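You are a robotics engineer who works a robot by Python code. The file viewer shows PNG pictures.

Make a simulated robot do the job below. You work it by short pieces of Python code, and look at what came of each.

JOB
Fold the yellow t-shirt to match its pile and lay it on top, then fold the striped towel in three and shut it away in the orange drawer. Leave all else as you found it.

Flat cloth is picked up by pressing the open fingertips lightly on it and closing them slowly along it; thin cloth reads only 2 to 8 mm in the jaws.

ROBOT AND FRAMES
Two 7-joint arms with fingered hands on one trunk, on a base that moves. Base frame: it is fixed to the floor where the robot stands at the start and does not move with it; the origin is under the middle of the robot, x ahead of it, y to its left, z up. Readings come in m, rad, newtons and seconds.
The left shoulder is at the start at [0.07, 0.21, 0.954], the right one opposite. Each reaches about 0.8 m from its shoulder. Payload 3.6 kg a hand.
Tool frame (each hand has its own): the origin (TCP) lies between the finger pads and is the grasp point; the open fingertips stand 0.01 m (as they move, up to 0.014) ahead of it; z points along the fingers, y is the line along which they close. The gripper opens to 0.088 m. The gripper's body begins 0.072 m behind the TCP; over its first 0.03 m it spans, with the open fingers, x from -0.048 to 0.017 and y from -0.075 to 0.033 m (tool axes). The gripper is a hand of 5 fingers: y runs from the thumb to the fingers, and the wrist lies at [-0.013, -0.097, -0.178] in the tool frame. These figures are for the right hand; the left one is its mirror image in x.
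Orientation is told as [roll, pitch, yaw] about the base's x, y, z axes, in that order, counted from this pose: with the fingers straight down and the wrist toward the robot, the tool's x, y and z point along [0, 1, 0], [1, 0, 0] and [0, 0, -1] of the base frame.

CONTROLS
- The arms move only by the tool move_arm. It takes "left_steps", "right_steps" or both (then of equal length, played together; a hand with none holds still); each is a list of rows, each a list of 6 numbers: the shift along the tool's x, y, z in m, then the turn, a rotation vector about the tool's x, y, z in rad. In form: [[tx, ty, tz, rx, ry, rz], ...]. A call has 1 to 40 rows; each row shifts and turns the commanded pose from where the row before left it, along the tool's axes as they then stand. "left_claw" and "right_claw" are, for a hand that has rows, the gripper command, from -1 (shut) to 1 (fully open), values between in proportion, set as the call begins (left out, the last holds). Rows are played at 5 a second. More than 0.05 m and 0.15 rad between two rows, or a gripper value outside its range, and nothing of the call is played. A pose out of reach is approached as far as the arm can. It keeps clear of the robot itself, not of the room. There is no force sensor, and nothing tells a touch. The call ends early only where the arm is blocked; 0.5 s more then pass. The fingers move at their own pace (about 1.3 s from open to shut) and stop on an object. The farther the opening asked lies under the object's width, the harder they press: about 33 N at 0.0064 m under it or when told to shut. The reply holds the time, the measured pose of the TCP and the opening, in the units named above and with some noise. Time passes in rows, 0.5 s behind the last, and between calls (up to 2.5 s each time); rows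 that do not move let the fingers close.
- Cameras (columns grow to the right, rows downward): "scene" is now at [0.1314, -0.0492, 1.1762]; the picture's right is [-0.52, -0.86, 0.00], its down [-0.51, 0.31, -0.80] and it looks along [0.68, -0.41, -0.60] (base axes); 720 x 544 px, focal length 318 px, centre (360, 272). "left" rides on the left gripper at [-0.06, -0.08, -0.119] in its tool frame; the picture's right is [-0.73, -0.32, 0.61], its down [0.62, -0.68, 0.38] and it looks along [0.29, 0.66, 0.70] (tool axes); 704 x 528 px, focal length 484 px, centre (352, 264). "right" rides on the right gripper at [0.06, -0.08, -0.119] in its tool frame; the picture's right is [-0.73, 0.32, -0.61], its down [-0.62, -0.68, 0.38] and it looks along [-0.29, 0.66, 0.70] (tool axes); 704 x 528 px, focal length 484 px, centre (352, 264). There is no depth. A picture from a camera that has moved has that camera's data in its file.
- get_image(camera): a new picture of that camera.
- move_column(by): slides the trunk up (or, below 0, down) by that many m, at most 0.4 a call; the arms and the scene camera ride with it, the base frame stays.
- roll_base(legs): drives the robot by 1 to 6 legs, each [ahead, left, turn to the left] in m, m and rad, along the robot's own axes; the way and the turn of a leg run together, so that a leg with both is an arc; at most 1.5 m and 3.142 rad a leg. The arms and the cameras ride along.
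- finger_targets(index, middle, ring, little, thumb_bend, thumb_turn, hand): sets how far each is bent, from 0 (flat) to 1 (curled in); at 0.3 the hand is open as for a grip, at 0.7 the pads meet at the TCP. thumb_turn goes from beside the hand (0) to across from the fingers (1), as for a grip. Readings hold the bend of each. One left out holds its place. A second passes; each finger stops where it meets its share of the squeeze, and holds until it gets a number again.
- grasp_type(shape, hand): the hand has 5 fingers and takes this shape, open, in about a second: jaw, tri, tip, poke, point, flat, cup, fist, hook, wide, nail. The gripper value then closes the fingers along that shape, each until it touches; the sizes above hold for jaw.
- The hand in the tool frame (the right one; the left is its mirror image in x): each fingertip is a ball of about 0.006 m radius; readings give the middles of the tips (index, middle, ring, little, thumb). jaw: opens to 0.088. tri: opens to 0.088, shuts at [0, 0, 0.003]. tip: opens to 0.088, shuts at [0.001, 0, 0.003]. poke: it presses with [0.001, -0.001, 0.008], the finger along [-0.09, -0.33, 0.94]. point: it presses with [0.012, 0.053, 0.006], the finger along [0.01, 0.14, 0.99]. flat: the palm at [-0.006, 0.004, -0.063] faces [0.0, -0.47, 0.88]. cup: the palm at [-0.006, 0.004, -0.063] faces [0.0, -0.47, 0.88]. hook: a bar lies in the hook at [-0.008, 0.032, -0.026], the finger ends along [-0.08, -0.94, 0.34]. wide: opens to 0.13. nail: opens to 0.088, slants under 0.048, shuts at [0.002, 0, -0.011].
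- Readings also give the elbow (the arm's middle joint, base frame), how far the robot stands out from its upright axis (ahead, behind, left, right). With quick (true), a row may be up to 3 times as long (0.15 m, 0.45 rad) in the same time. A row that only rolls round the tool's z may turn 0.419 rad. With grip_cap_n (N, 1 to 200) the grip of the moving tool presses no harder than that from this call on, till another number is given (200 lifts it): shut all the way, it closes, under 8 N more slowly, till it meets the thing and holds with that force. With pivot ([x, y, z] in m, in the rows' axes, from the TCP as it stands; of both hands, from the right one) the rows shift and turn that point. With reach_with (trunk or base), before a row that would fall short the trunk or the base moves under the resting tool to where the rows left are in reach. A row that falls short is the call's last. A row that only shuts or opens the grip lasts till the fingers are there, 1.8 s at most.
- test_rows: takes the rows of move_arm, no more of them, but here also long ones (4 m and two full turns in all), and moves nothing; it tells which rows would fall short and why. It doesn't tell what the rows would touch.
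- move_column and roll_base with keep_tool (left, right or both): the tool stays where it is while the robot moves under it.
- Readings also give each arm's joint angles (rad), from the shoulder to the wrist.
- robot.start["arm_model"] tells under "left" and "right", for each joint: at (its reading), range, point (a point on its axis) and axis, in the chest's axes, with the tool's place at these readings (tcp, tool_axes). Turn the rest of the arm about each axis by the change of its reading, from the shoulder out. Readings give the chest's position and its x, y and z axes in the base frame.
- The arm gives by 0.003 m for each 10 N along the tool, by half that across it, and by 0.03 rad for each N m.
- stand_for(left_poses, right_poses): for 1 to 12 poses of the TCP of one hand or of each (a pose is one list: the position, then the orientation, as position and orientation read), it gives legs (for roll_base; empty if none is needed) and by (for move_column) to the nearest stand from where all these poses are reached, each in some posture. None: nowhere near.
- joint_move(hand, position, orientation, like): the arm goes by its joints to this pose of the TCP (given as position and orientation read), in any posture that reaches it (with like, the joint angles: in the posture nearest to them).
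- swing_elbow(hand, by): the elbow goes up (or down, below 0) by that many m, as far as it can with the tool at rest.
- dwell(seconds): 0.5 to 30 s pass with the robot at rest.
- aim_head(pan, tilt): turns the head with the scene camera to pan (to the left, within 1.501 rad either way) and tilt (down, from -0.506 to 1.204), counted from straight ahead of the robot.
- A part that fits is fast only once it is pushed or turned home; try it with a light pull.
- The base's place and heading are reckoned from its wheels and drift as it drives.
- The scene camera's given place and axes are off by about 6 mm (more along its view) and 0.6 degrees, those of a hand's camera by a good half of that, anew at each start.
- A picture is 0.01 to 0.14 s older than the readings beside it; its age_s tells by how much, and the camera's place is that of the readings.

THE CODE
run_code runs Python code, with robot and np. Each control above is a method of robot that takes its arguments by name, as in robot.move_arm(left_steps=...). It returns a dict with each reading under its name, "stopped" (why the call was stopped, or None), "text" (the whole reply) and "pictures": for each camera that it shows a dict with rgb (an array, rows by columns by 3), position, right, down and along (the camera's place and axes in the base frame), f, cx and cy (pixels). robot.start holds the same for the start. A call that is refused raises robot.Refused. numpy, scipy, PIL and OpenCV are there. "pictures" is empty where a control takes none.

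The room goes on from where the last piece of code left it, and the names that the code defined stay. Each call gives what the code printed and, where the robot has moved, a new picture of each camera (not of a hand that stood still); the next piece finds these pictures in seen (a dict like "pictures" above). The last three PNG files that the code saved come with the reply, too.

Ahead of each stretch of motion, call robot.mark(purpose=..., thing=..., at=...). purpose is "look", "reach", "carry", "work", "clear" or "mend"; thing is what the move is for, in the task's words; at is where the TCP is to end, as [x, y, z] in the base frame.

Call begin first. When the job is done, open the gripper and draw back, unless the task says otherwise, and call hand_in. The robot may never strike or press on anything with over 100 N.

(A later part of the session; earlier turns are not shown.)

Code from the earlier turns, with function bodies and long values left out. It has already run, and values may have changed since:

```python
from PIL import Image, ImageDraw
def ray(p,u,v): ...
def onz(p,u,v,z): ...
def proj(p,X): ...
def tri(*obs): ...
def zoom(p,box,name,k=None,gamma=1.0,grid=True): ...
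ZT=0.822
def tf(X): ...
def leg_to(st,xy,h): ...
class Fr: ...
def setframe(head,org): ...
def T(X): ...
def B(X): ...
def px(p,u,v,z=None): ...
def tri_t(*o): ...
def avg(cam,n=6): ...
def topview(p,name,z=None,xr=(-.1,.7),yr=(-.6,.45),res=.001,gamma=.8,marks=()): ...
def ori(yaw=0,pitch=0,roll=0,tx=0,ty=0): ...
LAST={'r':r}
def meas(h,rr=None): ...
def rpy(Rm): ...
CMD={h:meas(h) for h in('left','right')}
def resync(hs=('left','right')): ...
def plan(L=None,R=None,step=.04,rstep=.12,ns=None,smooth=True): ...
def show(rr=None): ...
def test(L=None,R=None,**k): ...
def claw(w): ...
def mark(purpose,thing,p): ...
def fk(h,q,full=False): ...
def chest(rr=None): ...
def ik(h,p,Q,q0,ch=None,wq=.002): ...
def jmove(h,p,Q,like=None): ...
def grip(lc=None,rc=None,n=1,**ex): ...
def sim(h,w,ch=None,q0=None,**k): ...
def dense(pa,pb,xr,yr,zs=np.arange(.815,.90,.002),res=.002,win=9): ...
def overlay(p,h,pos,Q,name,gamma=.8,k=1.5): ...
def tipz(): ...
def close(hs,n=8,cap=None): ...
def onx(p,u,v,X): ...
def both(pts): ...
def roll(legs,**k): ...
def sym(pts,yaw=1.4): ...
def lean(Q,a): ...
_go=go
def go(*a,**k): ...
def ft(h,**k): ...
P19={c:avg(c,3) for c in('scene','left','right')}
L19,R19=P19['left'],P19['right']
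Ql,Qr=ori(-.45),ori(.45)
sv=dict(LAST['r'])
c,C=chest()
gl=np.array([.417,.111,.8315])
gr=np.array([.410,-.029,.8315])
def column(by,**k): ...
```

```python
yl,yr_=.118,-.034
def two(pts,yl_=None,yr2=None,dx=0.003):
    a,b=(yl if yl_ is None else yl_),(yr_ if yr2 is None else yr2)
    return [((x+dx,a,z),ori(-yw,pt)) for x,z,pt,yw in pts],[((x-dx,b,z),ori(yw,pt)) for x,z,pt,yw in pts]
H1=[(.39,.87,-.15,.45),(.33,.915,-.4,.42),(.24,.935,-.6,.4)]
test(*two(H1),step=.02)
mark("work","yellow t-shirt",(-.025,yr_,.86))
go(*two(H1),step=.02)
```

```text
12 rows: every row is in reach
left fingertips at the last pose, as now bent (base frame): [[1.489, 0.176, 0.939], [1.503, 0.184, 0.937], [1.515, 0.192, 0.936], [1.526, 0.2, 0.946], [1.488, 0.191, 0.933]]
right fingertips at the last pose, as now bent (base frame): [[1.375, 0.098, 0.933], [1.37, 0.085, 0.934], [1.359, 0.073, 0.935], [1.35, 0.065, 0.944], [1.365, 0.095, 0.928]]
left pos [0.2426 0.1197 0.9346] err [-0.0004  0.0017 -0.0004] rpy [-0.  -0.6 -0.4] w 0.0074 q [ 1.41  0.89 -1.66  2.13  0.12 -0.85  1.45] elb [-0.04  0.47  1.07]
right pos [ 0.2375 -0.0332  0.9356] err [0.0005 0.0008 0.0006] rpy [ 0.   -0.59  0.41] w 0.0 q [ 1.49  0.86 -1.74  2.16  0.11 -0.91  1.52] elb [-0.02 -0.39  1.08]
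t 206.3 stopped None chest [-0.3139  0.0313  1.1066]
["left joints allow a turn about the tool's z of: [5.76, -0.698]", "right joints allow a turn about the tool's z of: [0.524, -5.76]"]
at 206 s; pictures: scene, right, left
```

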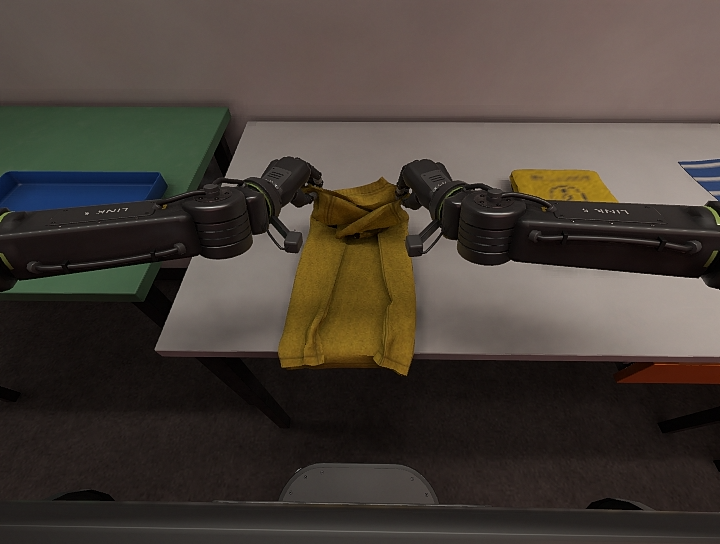

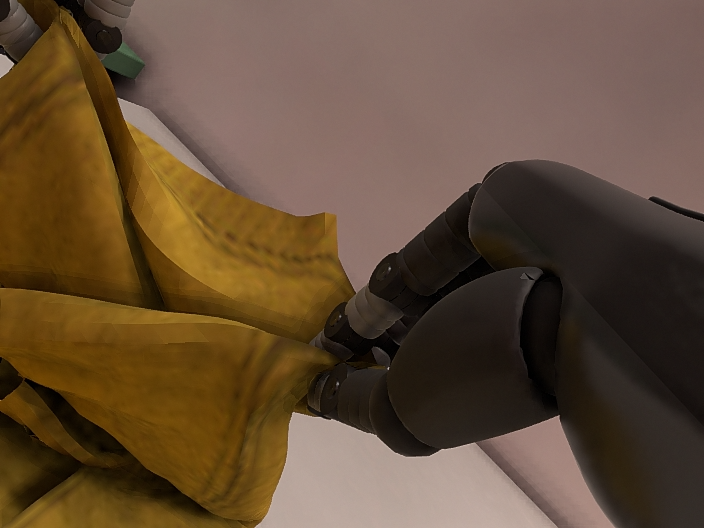

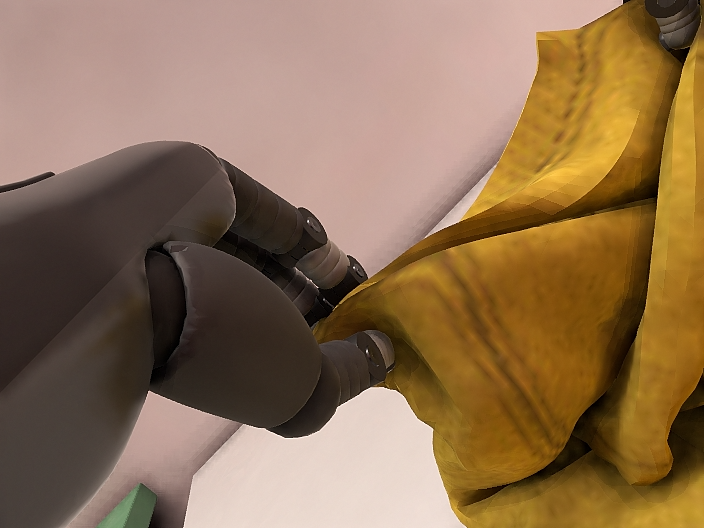

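```python
mark("work","yellow t-shirt",(-.02,yr_,.86))
roll([[-.19,0,0]]);resync()
S20=avg('scene',3);zoom(S20,(260,130,460,300),'a.png',gamma=.65)
print(px(S20,300,270))
```

```text
left pos [0.0485 0.1172 0.9351] err [-0.0053 -0.0018  0.0001] rpy [-0.  -0.6 -0.4] w 0.0074 q [ 1.4   0.89 -1.66  2.13  0.12 -0.85  1.45] elb [-0.24  0.46  1.07]
right pos [ 0.0446 -0.0354  0.9372] err [-0.0032 -0.0025  0.0022] rpy [-0.   -0.59  0.41] w 0.0 q [ 1.49  0.86 -1.74  2.16  0.11 -0.91  1.52] elb [-0.21 -0.39  1.08]
t 208.2 stopped None chest [-0.5081  0.0289  1.1076]
[-0.0345  0.1472  0.822 ]
at 209 s; pictures: scene, right, left, a.png
```

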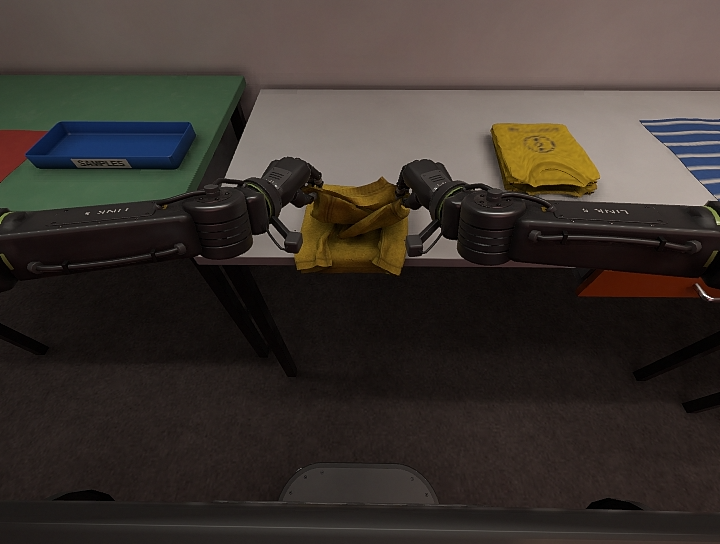

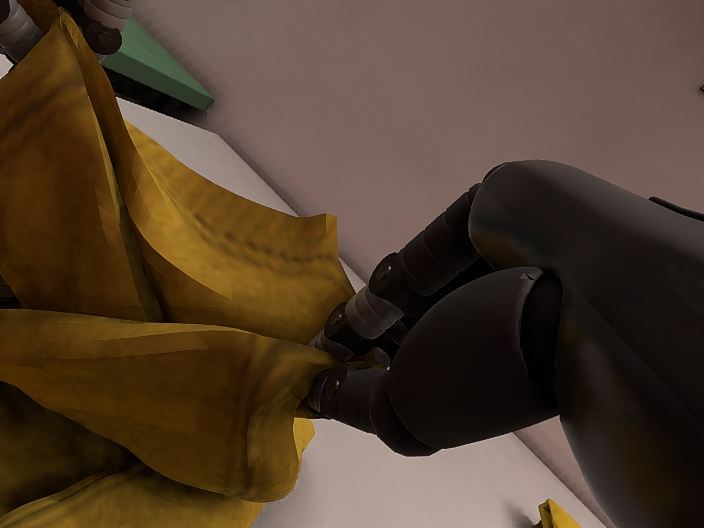

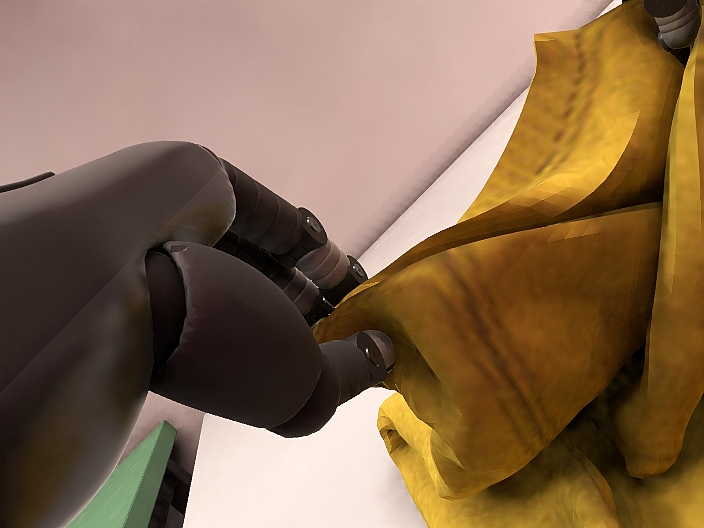

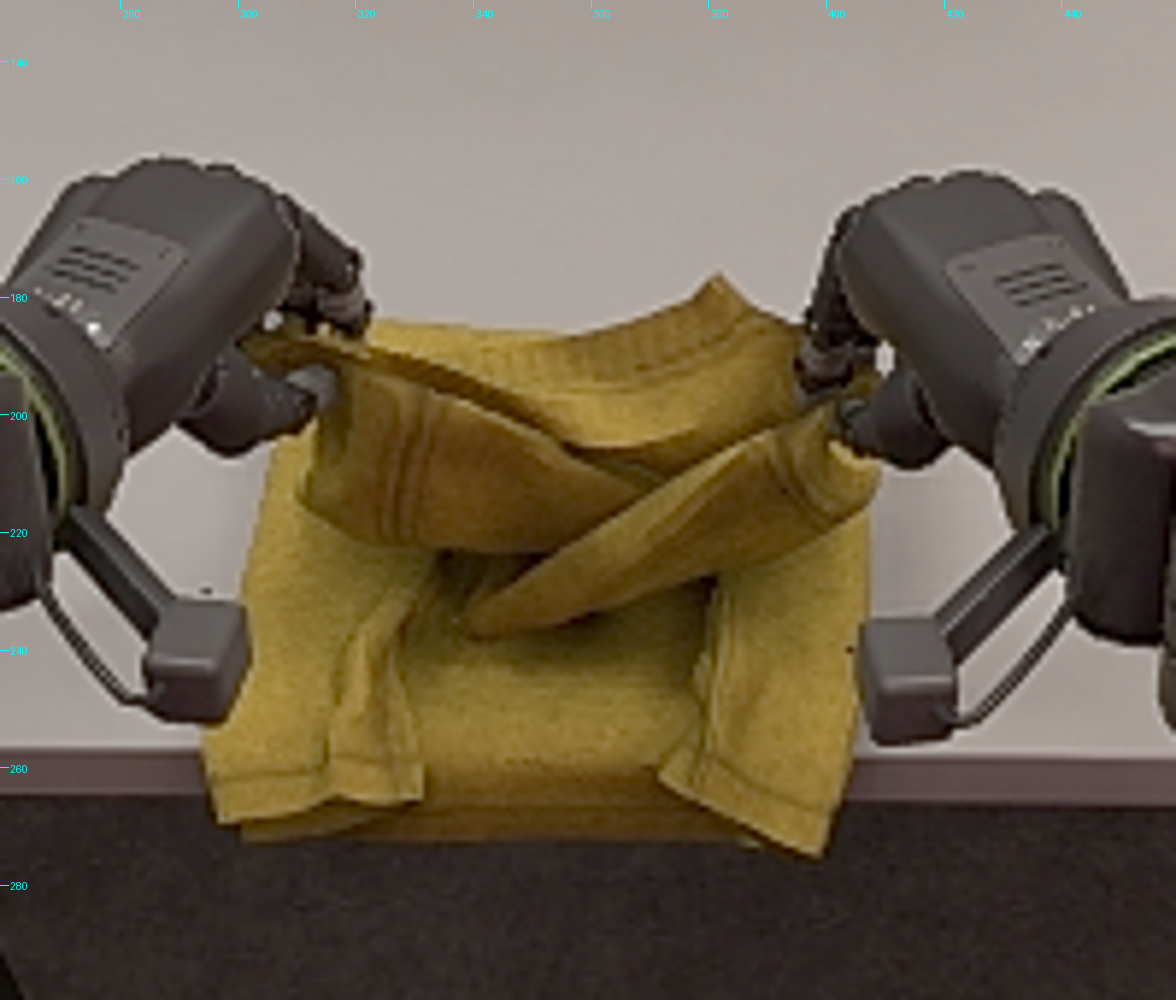

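```python
yl,yr_=.121,-.037
H2=[(.012,.90,-.9,.35),(-.008,.858,-1.15,.3)]
test(*two(H2),step=.015)
go(*two(H2),step=.015)
S20=avg('scene',3);zoom(S20,(260,150,460,300),'a.png',gamma=.65)
print(px(S20,360,183,.845))
```

```text
8 rows: every row is in reach
left fingertips at the last pose, as now bent (base frame): [[1.331, 0.369, 0.867], [1.344, 0.376, 0.864], [1.356, 0.385, 0.861], [1.364, 0.398, 0.867], [1.33, 0.378, 0.855]]
right fingertips at the last pose, as now bent (base frame): [[1.212, 0.284, 0.856], [1.206, 0.271, 0.857], [1.194, 0.261, 0.856], [1.18, 0.256, 0.861], [1.206, 0.28, 0.848]]
left pos [-0.0037  0.1201  0.8569] err [ 0.0013 -0.0009 -0.0011] rpy [ 0.   -1.15 -0.3 ] w 0.0074 q [ 0.82  0.84 -1.65  2.03 -1.18 -1.14  2.03] elb [-0.28  0.45  0.95]
right pos [-0.0112 -0.038   0.8553] err [-0.0002 -0.001  -0.0027] rpy [ 0.   -1.15  0.29] w 0.0 q [ 0.87  0.78 -1.74  2.05 -1.14 -1.25  1.99] elb [-0.26 -0.37  0.95]
t 210.7 stopped None chest [-0.5079  0.029   1.1077]
["left joints allow a turn about the tool's z of: [2.094, -1.92]", "right joints allow a turn about the tool's z of: [1.745, -2.094]"]
[0.187  0.0385 0.845 ]
at 211 s; pictures: scene, right, left, a.png
```

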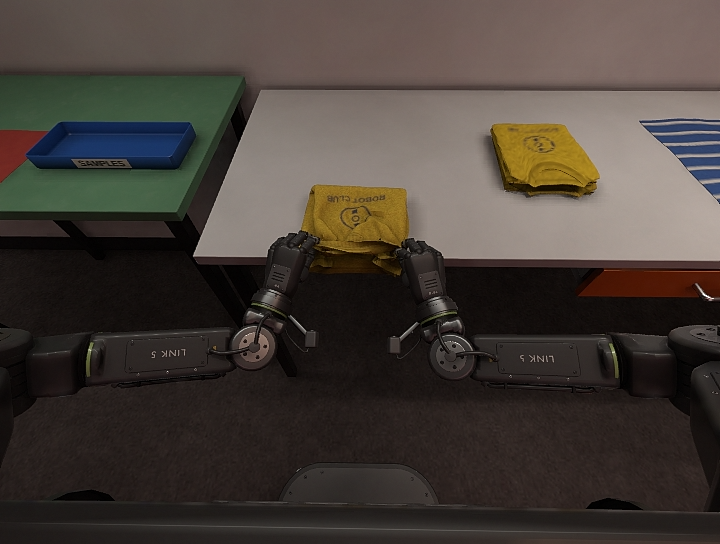

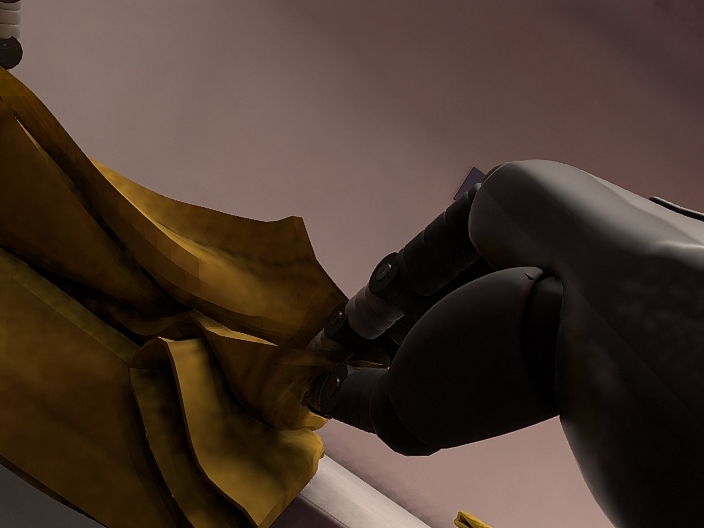

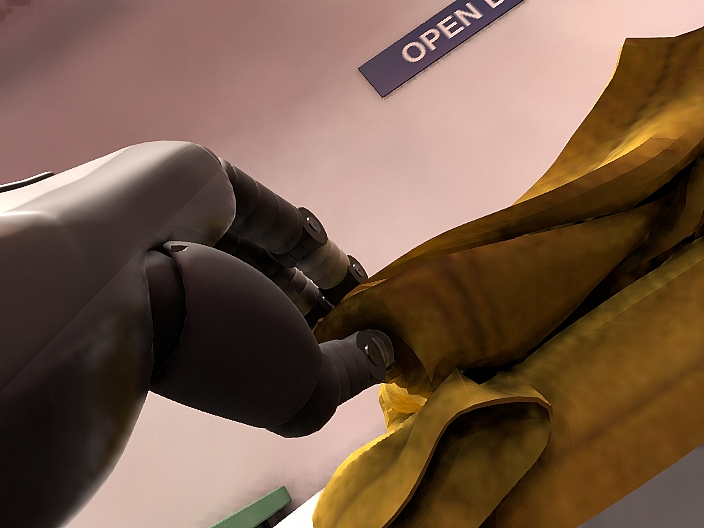

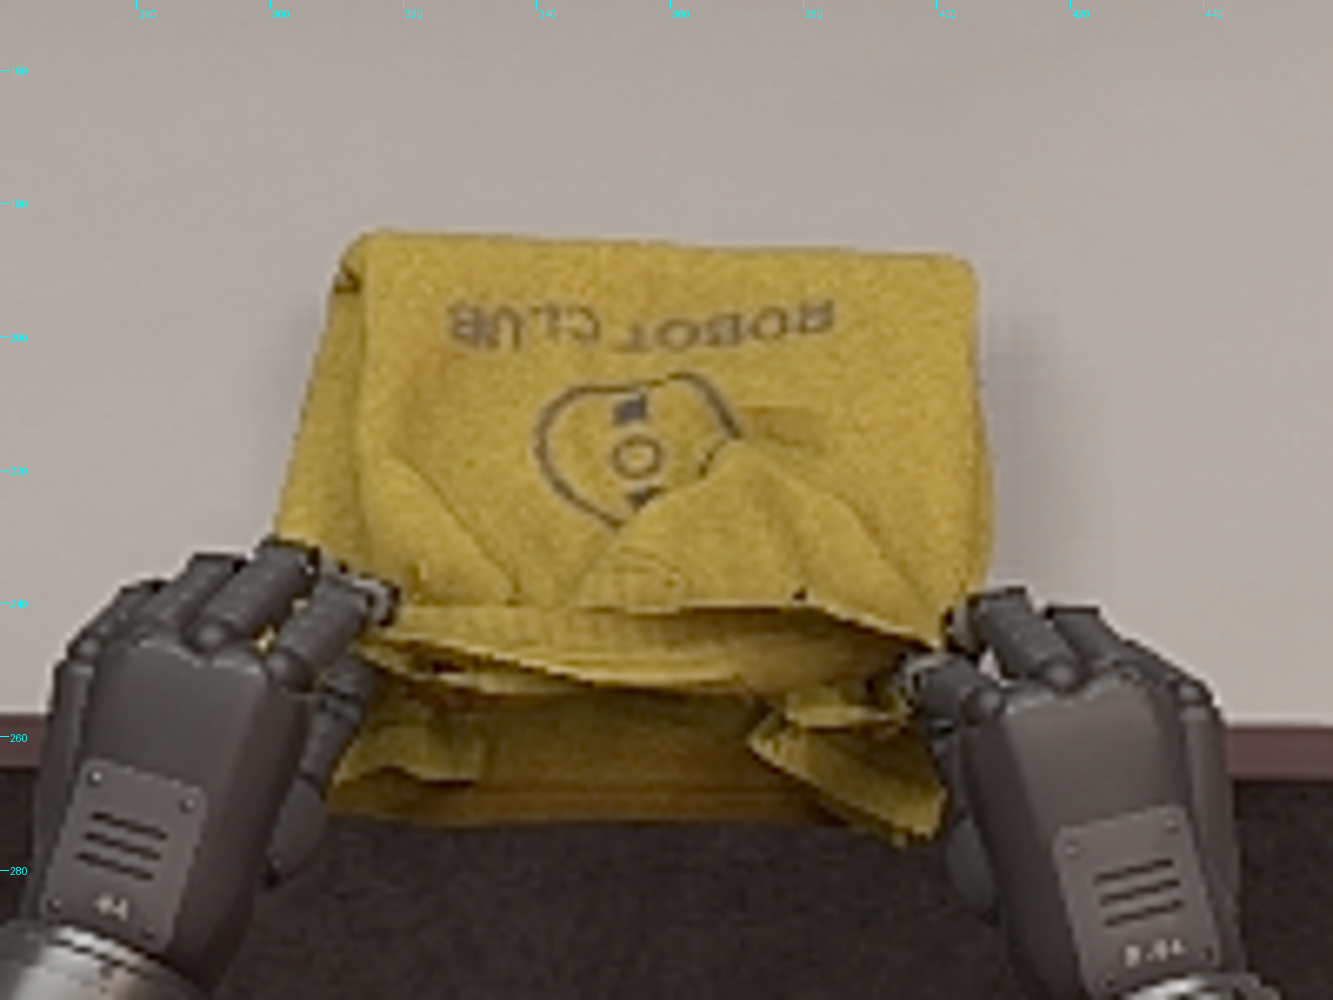

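```python
mark("clear","yellow t-shirt",(-.1,yr_,.86))
grip(lc=claw(.032),rc=claw(.032),n=3)
H3=[(-.05,.862,-1.15,.3),(-.105,.86,-1.15,.3)]
test(*two(H3))
go(*two(H3),step=.02)
P21={c:avg(c,3) for c in('scene','left','right')}
zoom(P21['scene'],(260,150,460,300),'a.png',gamma=.65)
```

```text
left pos [-0.0035  0.1201  0.8571] err [ 0.0015 -0.0009 -0.0009] rpy [ 0.01 -1.15 -0.31] w 0.0309 q [ 0.82  0.84 -1.65  2.03 -1.18 -1.14  2.03] elb [-0.28  0.45  0.95]
right pos [-0.0111 -0.038   0.8555] err [-0.0001 -0.001  -0.0025] rpy [ 0.   -1.14  0.29] w 0.0227 q [ 0.87  0.78 -1.74  2.05 -1.14 -1.25  1.99] elb [-0.26 -0.38  0.95]
t 213.0 stopped None chest [-0.5078  0.029   1.1077]
["left joints allow a turn about the tool's z of: [2.094, -1.92]", "right joints allow a turn about the tool's z of: [1.745, -2.094]"]
4 rows: every row is in reach
left fingertips at the last pose, as now bent (base frame): [[1.271, 0.439, 0.879], [1.284, 0.445, 0.879], [1.296, 0.452, 0.88], [1.304, 0.466, 0.886], [1.268, 0.458, 0.838]]
right fingertips at the last pose, as now bent (base frame): [[1.155, 0.355, 0.872], [1.148, 0.341, 0.874], [1.137, 0.333, 0.872], [1.123, 0.326, 0.878], [1.142, 0.358, 0.849]]
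left pos [-0.1012  0.1213  0.8603] err [0.0008 0.0003 0.0003] rpy [ 0.01 -1.14 -0.31] w 0.0309 q [ 0.49  0.93 -1.54  2.26 -1.37 -1.19  1.87] elb [-0.35  0.47  0.93]
right pos [-0.109  -0.0376  0.8586] err [-0.001  -0.0006 -0.0014] rpy [ 0.   -1.14  0.3 ] w 0.031 q [ 0.4   0.85 -1.47  2.27 -1.38 -1.2   1.78] elb [-0.34 -0.39  0.9 ]
t 215.0 stopped None chest [-0.5085  0.029   1.1077]
["left joints allow a turn about the tool's z of: [4.189, -1.92]", "right joints allow a turn about the tool's z of: [1.745, -3.665]"]
at 216 s; pictures: scene, right, left, a.png
```

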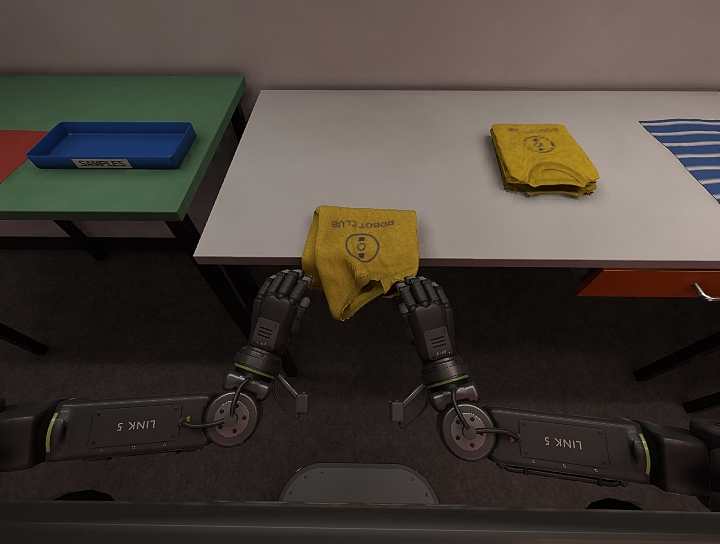

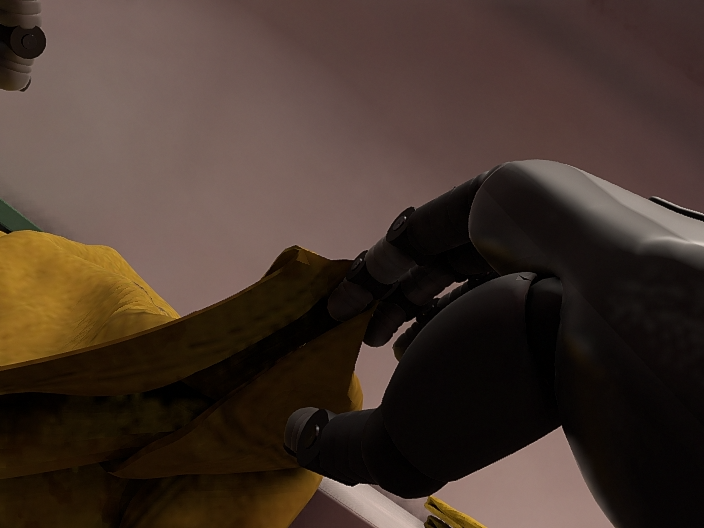

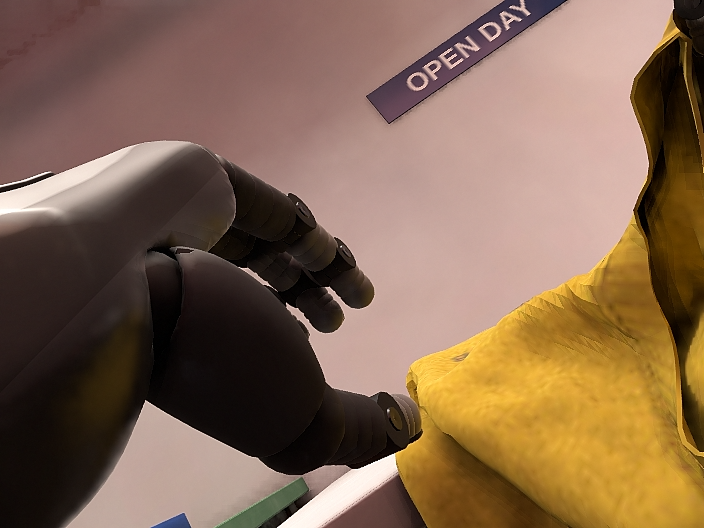

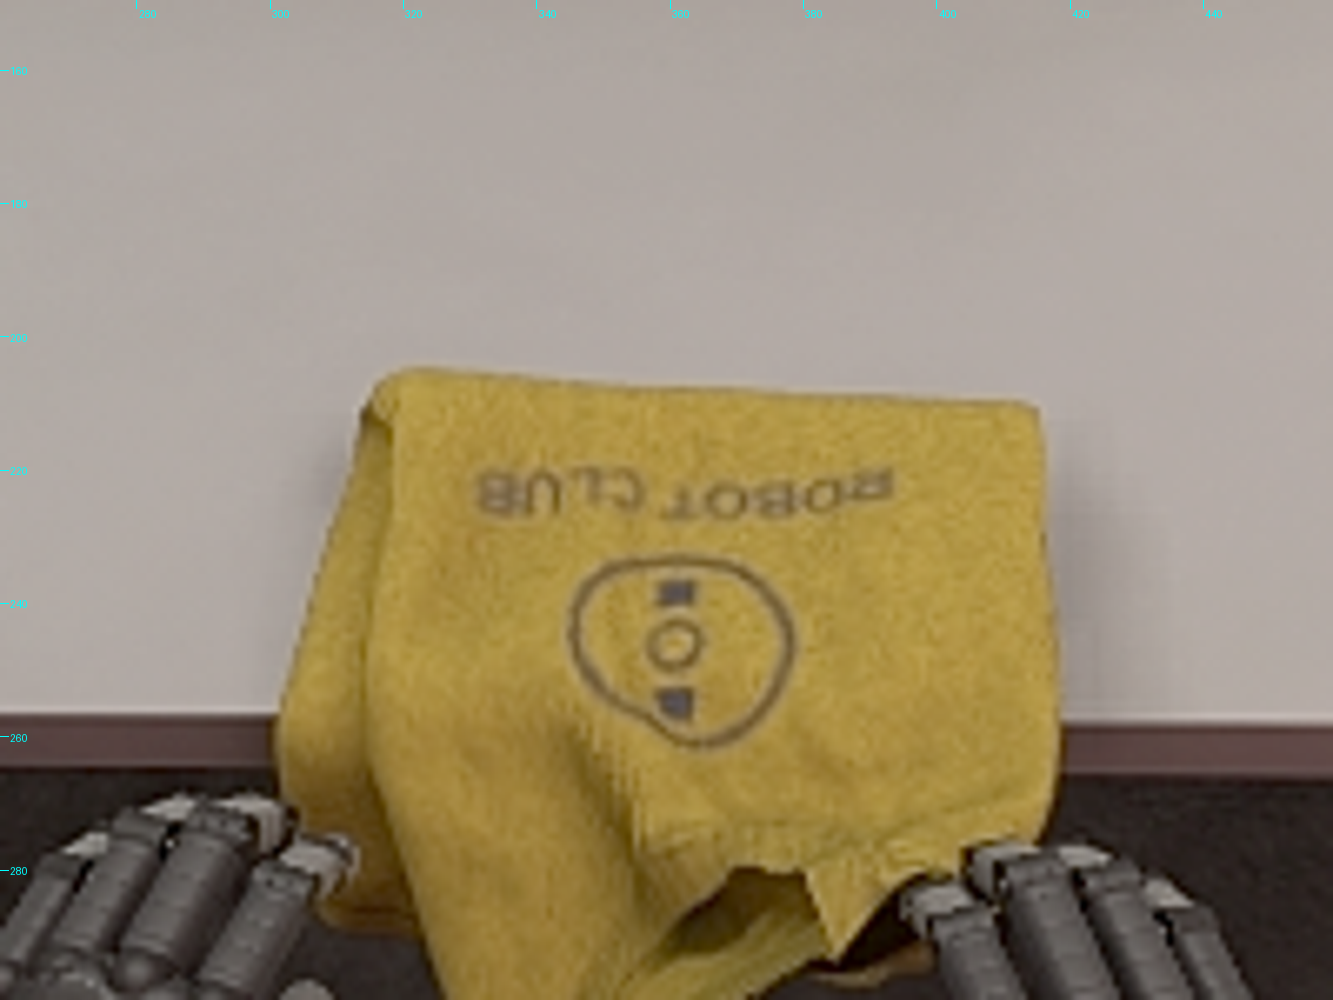

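```python
S21=P21['scene']
for z in(.84,.85):print(z,px(S21,320,205,z),px(S21,415,210,z),px(S21,313.5,212,z-.01),px(S21,418,255,z))
print(tri_t((S21,318,206),(P21['left'],411,368)))
print(LAST['r']['right_fingertips'])
zoom(P21['scene'],(270,190,450,340),'a.png',gamma=.6)
zoom(P21['right'],(150,200,480,528),'b.png',gamma=.45)
```

```text
0.84 [0.1211 0.1218 0.84  ] [ 0.1089 -0.0768  0.84  ] [0.1104 0.1357 0.83  ] [-0.0105 -0.0721  0.84  ]
0.85 [0.1102 0.1199 0.85  ] [ 0.0983 -0.0745  0.85  ] [0.1    0.1335 0.84  ] [-0.0185 -0.0699  0.85  ]
(array([0.0914, 0.1187, 0.8644]), [array([1. , 0.1]), array([-2.7,  1.3])])
[[0.0053, 0.0217, 0.0031], [-0.0104, 0.0223, 0.0041], [-0.023, 0.022, 0.0], [-0.0362, 0.0241, -0.0096], [0.0002, -0.0227, 0.0019]]
at 216 s; pictures: a.png, b.png
```

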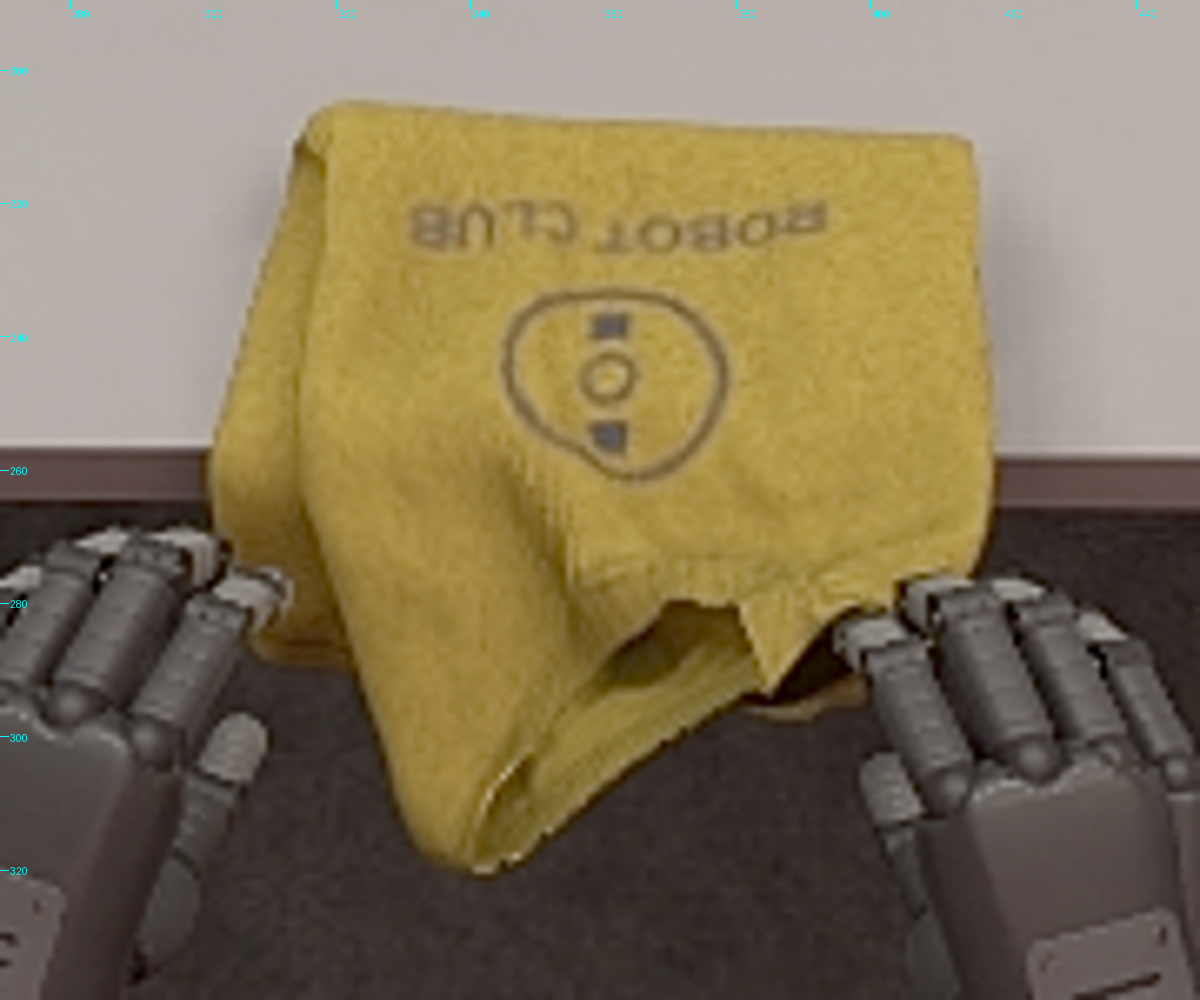

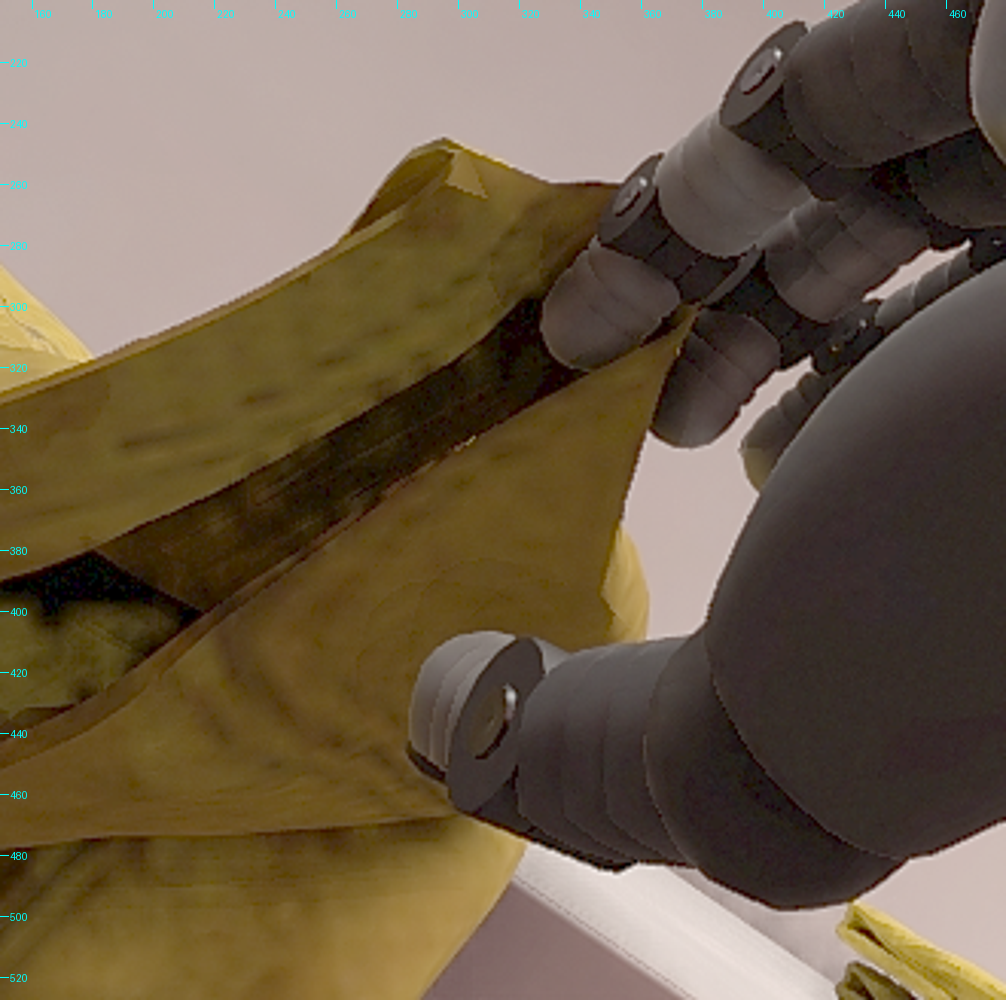

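```python
Ql=ori(-.33,.1);gl=np.array([.085,.088,.833])
Lw=[((-.09,.15,.925),ori(-.4,-.9)),((.05,.11,.94),ori(-.4,-.2)),(gl+[0,0,.07],Ql)]
test(Lw)
mark("mend","yellow t-shirt",gl)
go(Lw,lc=claw(.07),step=.035)
L22=avg('left',3)
overlay(L22,'left',gl,Ql,'a.png')
```

```text
12 rows: left hand would fall short: row 3, 4 (row 3: joint 4 at its end (1 is at the shoulder); short by 0.015 m and 0.087 rad; another posture of the arm reaches the last pose; with reach_with the robot looks for a place from which the rows are in reach)
left fingertips at the last pose, as now bent (base frame): [[1.369, 0.266, 0.897], [1.382, 0.271, 0.897], [1.396, 0.275, 0.899], [1.408, 0.278, 0.91], [1.358, 0.31, 0.902]]
left pos [-0.0934  0.1446  0.9136] err [-0.1784  0.0566  0.0106] rpy [-0.   -0.98 -0.37] w 0.0723 q [ 0.63  1.14 -1.44  2.51 -0.95 -1.02  1.74] elb [-0.35  0.51  0.99]
right pos [-0.109  -0.0374  0.8588] err [-0.001  -0.0004 -0.0012] rpy [ 0.   -1.14  0.29] w 0.031 q [ 0.4   0.85 -1.47  2.27 -1.38 -1.2   1.78] elb [-0.35 -0.39  0.9 ]
t 217.0 stopped None chest [-0.5085  0.0292  1.1077]
['left hand out of reach, approached as far as the arm can: row 3 (row 3: joint 4 at its end (1 is at the shoulder); short by 0.014 m and 0.087 rad)', "left joints allow a turn about the tool's z of: [1.571, 0.0]"]
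!! ended early
Traceback (most recent call last):
  File "code71", line 6, in <module>
    go(Lw,lc=claw(.07),step=.035)
    ~~^^^^^^^^^^^^^^^^^^^^^^^^^^^
  File "code49", line 4, in go
    if not _go(*a,**k): raise RuntimeError('move ended early')
                        ^^^^^^^^^^^^^^^^^^^^^^^^^^^^^^^^^^^^^^
RuntimeError: move ended early
at 217 s; pictures: scene, left
```

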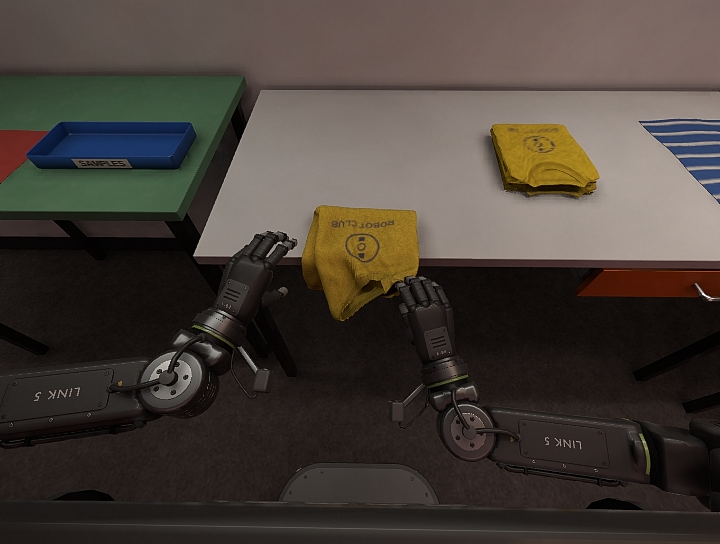

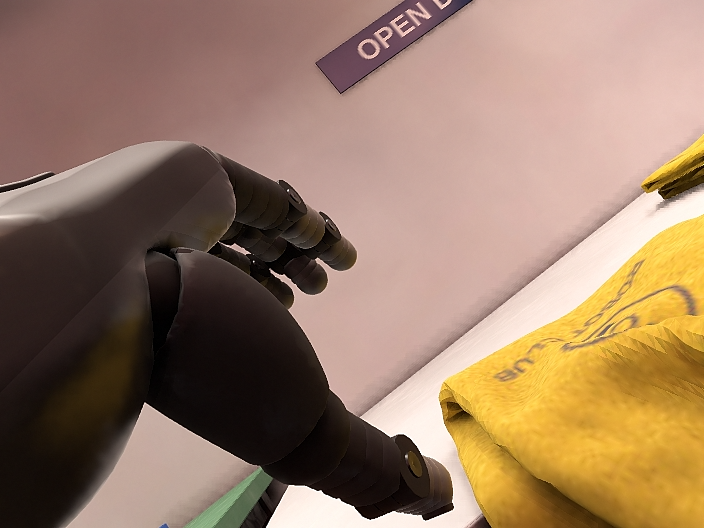

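```python
def go(L=None,R=None,lc=None,rc=None,extra={},quiet=False,**k):
    o=plan(L,R,**k)
    rr=robot.test_rows(**{h+'_steps':v[0][:40].tolist() for h,v in o.items()})
    if 'every row is in reach' not in rr['text']: print(rr['text']);raise RuntimeError('not in reach, nothing moved')
    if not _go(L,R,lc,rc,extra,quiet,**k): raise RuntimeError('move ended early')
    return True
Lw=[((-.03,.135,.93),ori(-.38,-.75)),((.06,.10,.935),ori(-.35,-.15)),(gl+[0,0,.07],Ql)]
go(Lw,step=.035)
L22=avg('left',3)
overlay(L22,'left',gl,Ql,'a.png')
```

```text
left pos [0.0855 0.0889 0.9011] err [ 0.0005  0.0009 -0.0019] rpy [ 0.01  0.1  -0.33] w 0.0724 q [ 1.44  0.48 -1.44  1.54  1.08 -1.23  0.76] elb [-0.16  0.36  1.07]
right pos [-0.1089 -0.038   0.8587] err [-0.0009 -0.001  -0.0013] rpy [ 0.   -1.14  0.29] w 0.031 q [ 0.39  0.85 -1.47  2.27 -1.39 -1.2   1.78] elb [-0.35 -0.39  0.9 ]
t 220.4 stopped None chest [-0.507   0.0274  1.108 ]
["left joints allow a turn about the tool's z of: [1.396, -1.396]"]
at 220 s; pictures: scene, left, a.png
```

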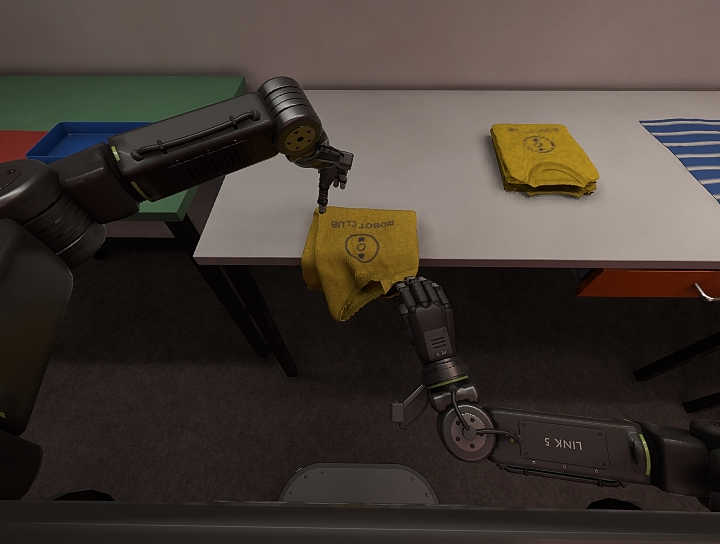

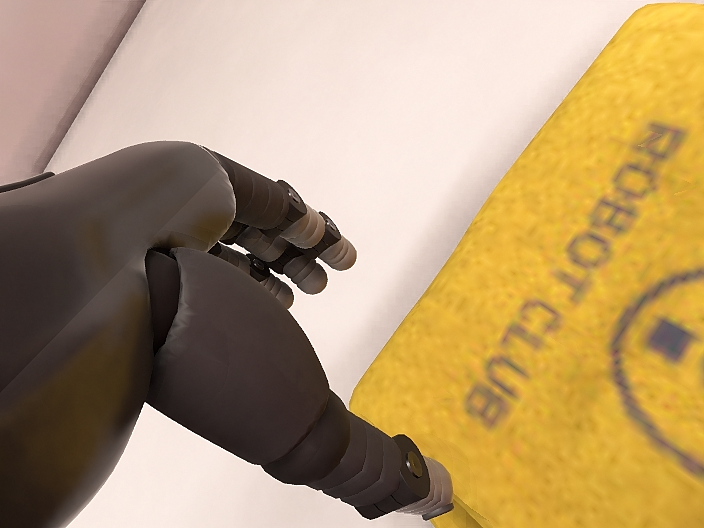

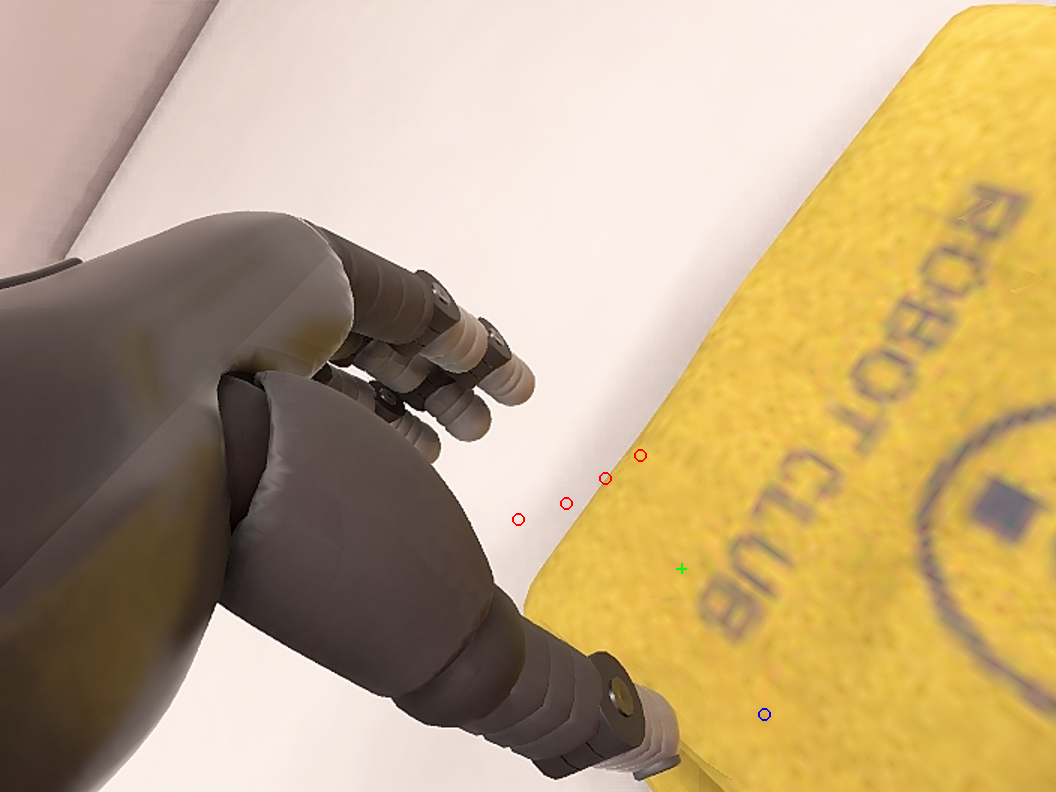

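```python
print('B',tri_t((L22,484,408),(S21,330.5,222.5)),'R',tri_t((L22,667,142),(S21,390,222)),'sq',tri_t((L22,668,340),(S21,361,238.5)))
print('corner R',tri_t((L22,645,6),(S21,414,210.5)),'corner L',tri_t((L22,353,392),(S21,319,205.5)))
for z in(.84,.845,.85):print(z,px(L22,410,315,z),px(L22,500,185,z),px(L22,600,55,z))
```

```text
B (array([0.0646, 0.0913, 0.845 ]), [array([-8. ,  8.2]), array([2.1, 0.4])]) R (array([ 0.0634, -0.024 ,  0.8527]), [array([-0.1,  7.3]), array([ 1. , -0.8])]) sq (array([0.0308, 0.0323, 0.8384]), [array([-2.7,  5.9]), array([ 1.1, -0.2])])
corner R (array([ 0.1023, -0.0746,  0.8483]), [array([2.1, 7.4]), array([ 0.8, -1.2])]) corner L (array([0.1178, 0.1228, 0.8409]), [array([-1.8,  0.8]), array([0.3, 0.2])])
0.84 [0.1166 0.0778 0.84  ] [0.1172 0.0079 0.84  ] [ 0.1137 -0.0592  0.84  ]
0.845 [0.1136 0.0771 0.845 ] [0.1141 0.0091 0.845 ] [ 0.1108 -0.0562  0.845 ]
0.85 [0.1105 0.0765 0.85  ] [0.1111 0.0103 0.85  ] [ 0.1078 -0.0532  0.85  ]
at 220 s; pictures: none, as the robot has not moved
```

```python
gl=np.array([.098,.095,.835])
go([gl+[0,0,.035],gl],lc=claw(.055),step=.018,quiet=True);tipz()
go([gl+Ql[:,1]*[1,1,0]*-.004-[0,0,.002],None],lc=-1,ns=[5,3],extra={'grip_cap_n':18});tipz()
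print(LAST['r']['left_fingertips'])
```

```text
left tip bottoms [0.8218 0.8217 0.8239 0.8347 0.829 ] bend [0.46, 0.46, 0.46, 0.46, 0.46, 0.99]
right tip bottoms [0.8714 0.8715 0.8729 0.8788 0.8314] bend [0.56, 0.55, 0.55, 0.56, 0.56, 1.0]
left pos [0.0959 0.0968 0.8338] err [0.0016 0.0005 0.0008] rpy [ 0.01  0.11 -0.33] w 0.0105 q [ 1.34  0.47 -1.5   1.46  1.01 -1.09  0.74] elb [-0.16  0.36  1.04]
right pos [-0.1091 -0.038   0.8588] err [-0.0011 -0.001  -0.0012] rpy [ 0.   -1.14  0.29] w 0.031 q [ 0.4   0.85 -1.47  2.27 -1.38 -1.2   1.78] elb [-0.35 -0.39  0.9 ]
t 224.1 stopped None chest [-0.5065  0.0284  1.1073]
["left joints allow a turn about the tool's z of: [1.396, -1.571]"]
left tip bottoms [0.8238 0.824  0.8279 0.8378 0.8285] bend [0.7, 0.71, 0.71, 0.71, 0.55, 1.0]
right tip bottoms [0.8713 0.8714 0.8728 0.8787 0.8313] bend [0.56, 0.55, 0.55, 0.56, 0.56, 1.0]
[[-0.0045, 0.0028, 0.0037], [0.0092, 0.0021, 0.0037], [0.0228, 0.0031, -0.0003], [0.0354, 0.0054, -0.0104], [0.0, -0.0263, 0.0021]]
at 224 s; pictures: scene, left
```

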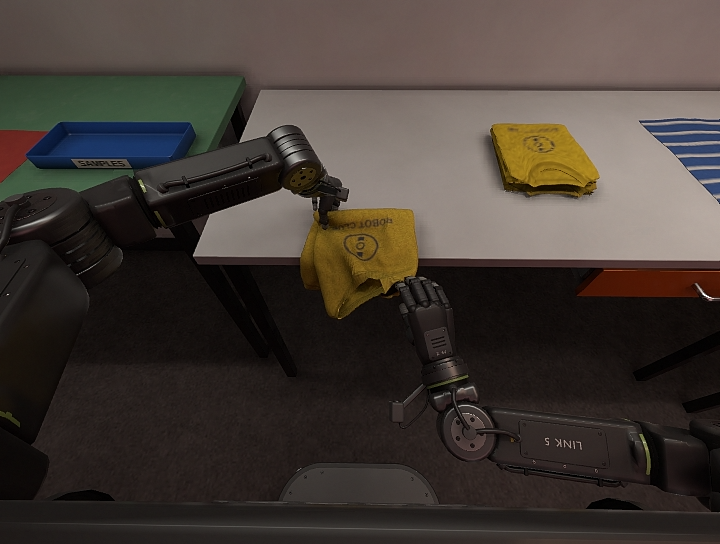

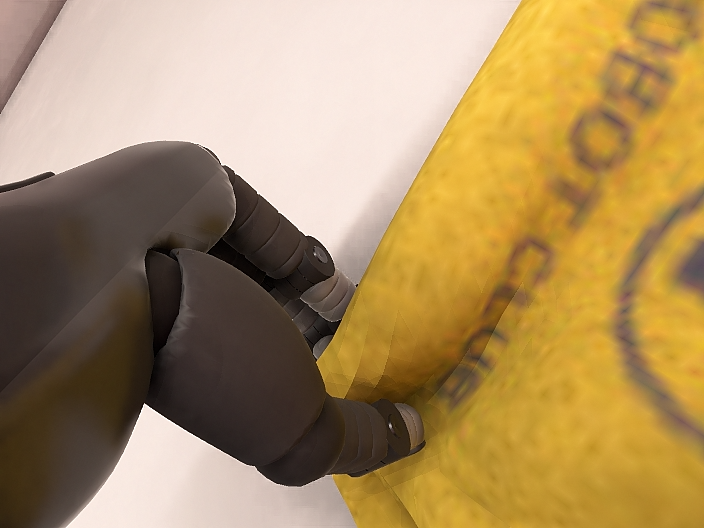

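```python
mark("mend","yellow t-shirt",CMD['right'][0])
ft('right',index=.15,middle=.55,thumb_bend=.4)
```

```text
{'index': 0.15, 'middle': 0.55, 'thumb_bend': 0.4} [[0.0058, 0.0559, -0.001], [-0.0104, 0.0223, 0.0041], [-0.023, 0.022, 0.0], [-0.0362, 0.0241, -0.0096], [-0.0028, -0.0395, 0.0029]] [0.25, 0.55, 0.55, 0.56, 0.39, 1.0] None
at 226 s; pictures: scene, right, left
```

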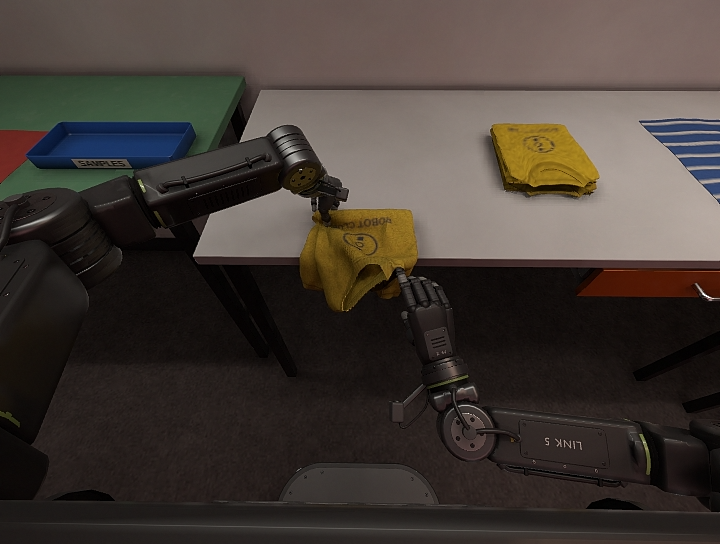

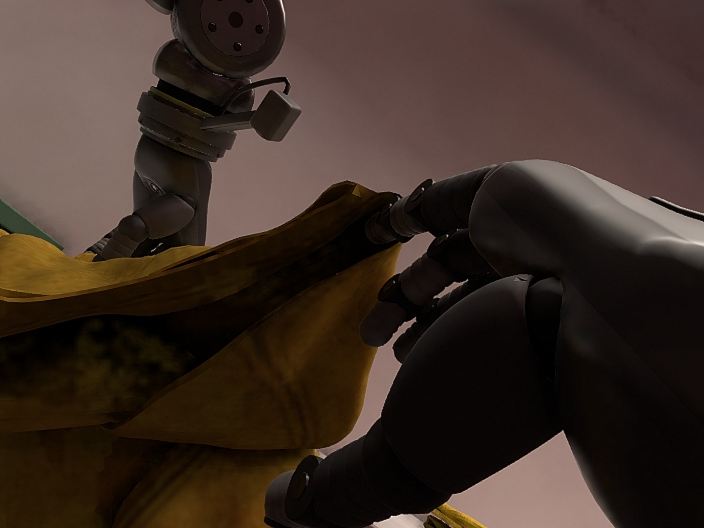

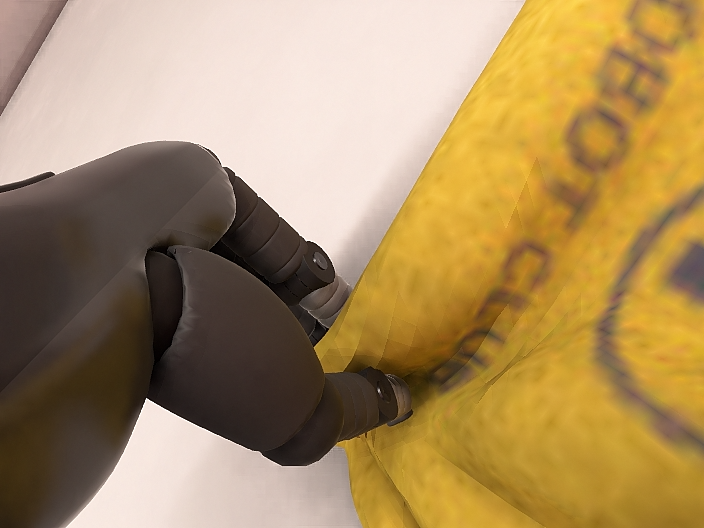

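```python
R23=avg('right',4);zoom(R23,(280,140,480,340),'a.png',gamma=.45)
S23=avg('scene',4);zoom(S23,(340,235,440,320),'b.png',gamma=.6)
```

```text
at 226 s; pictures: a.png, b.png
```

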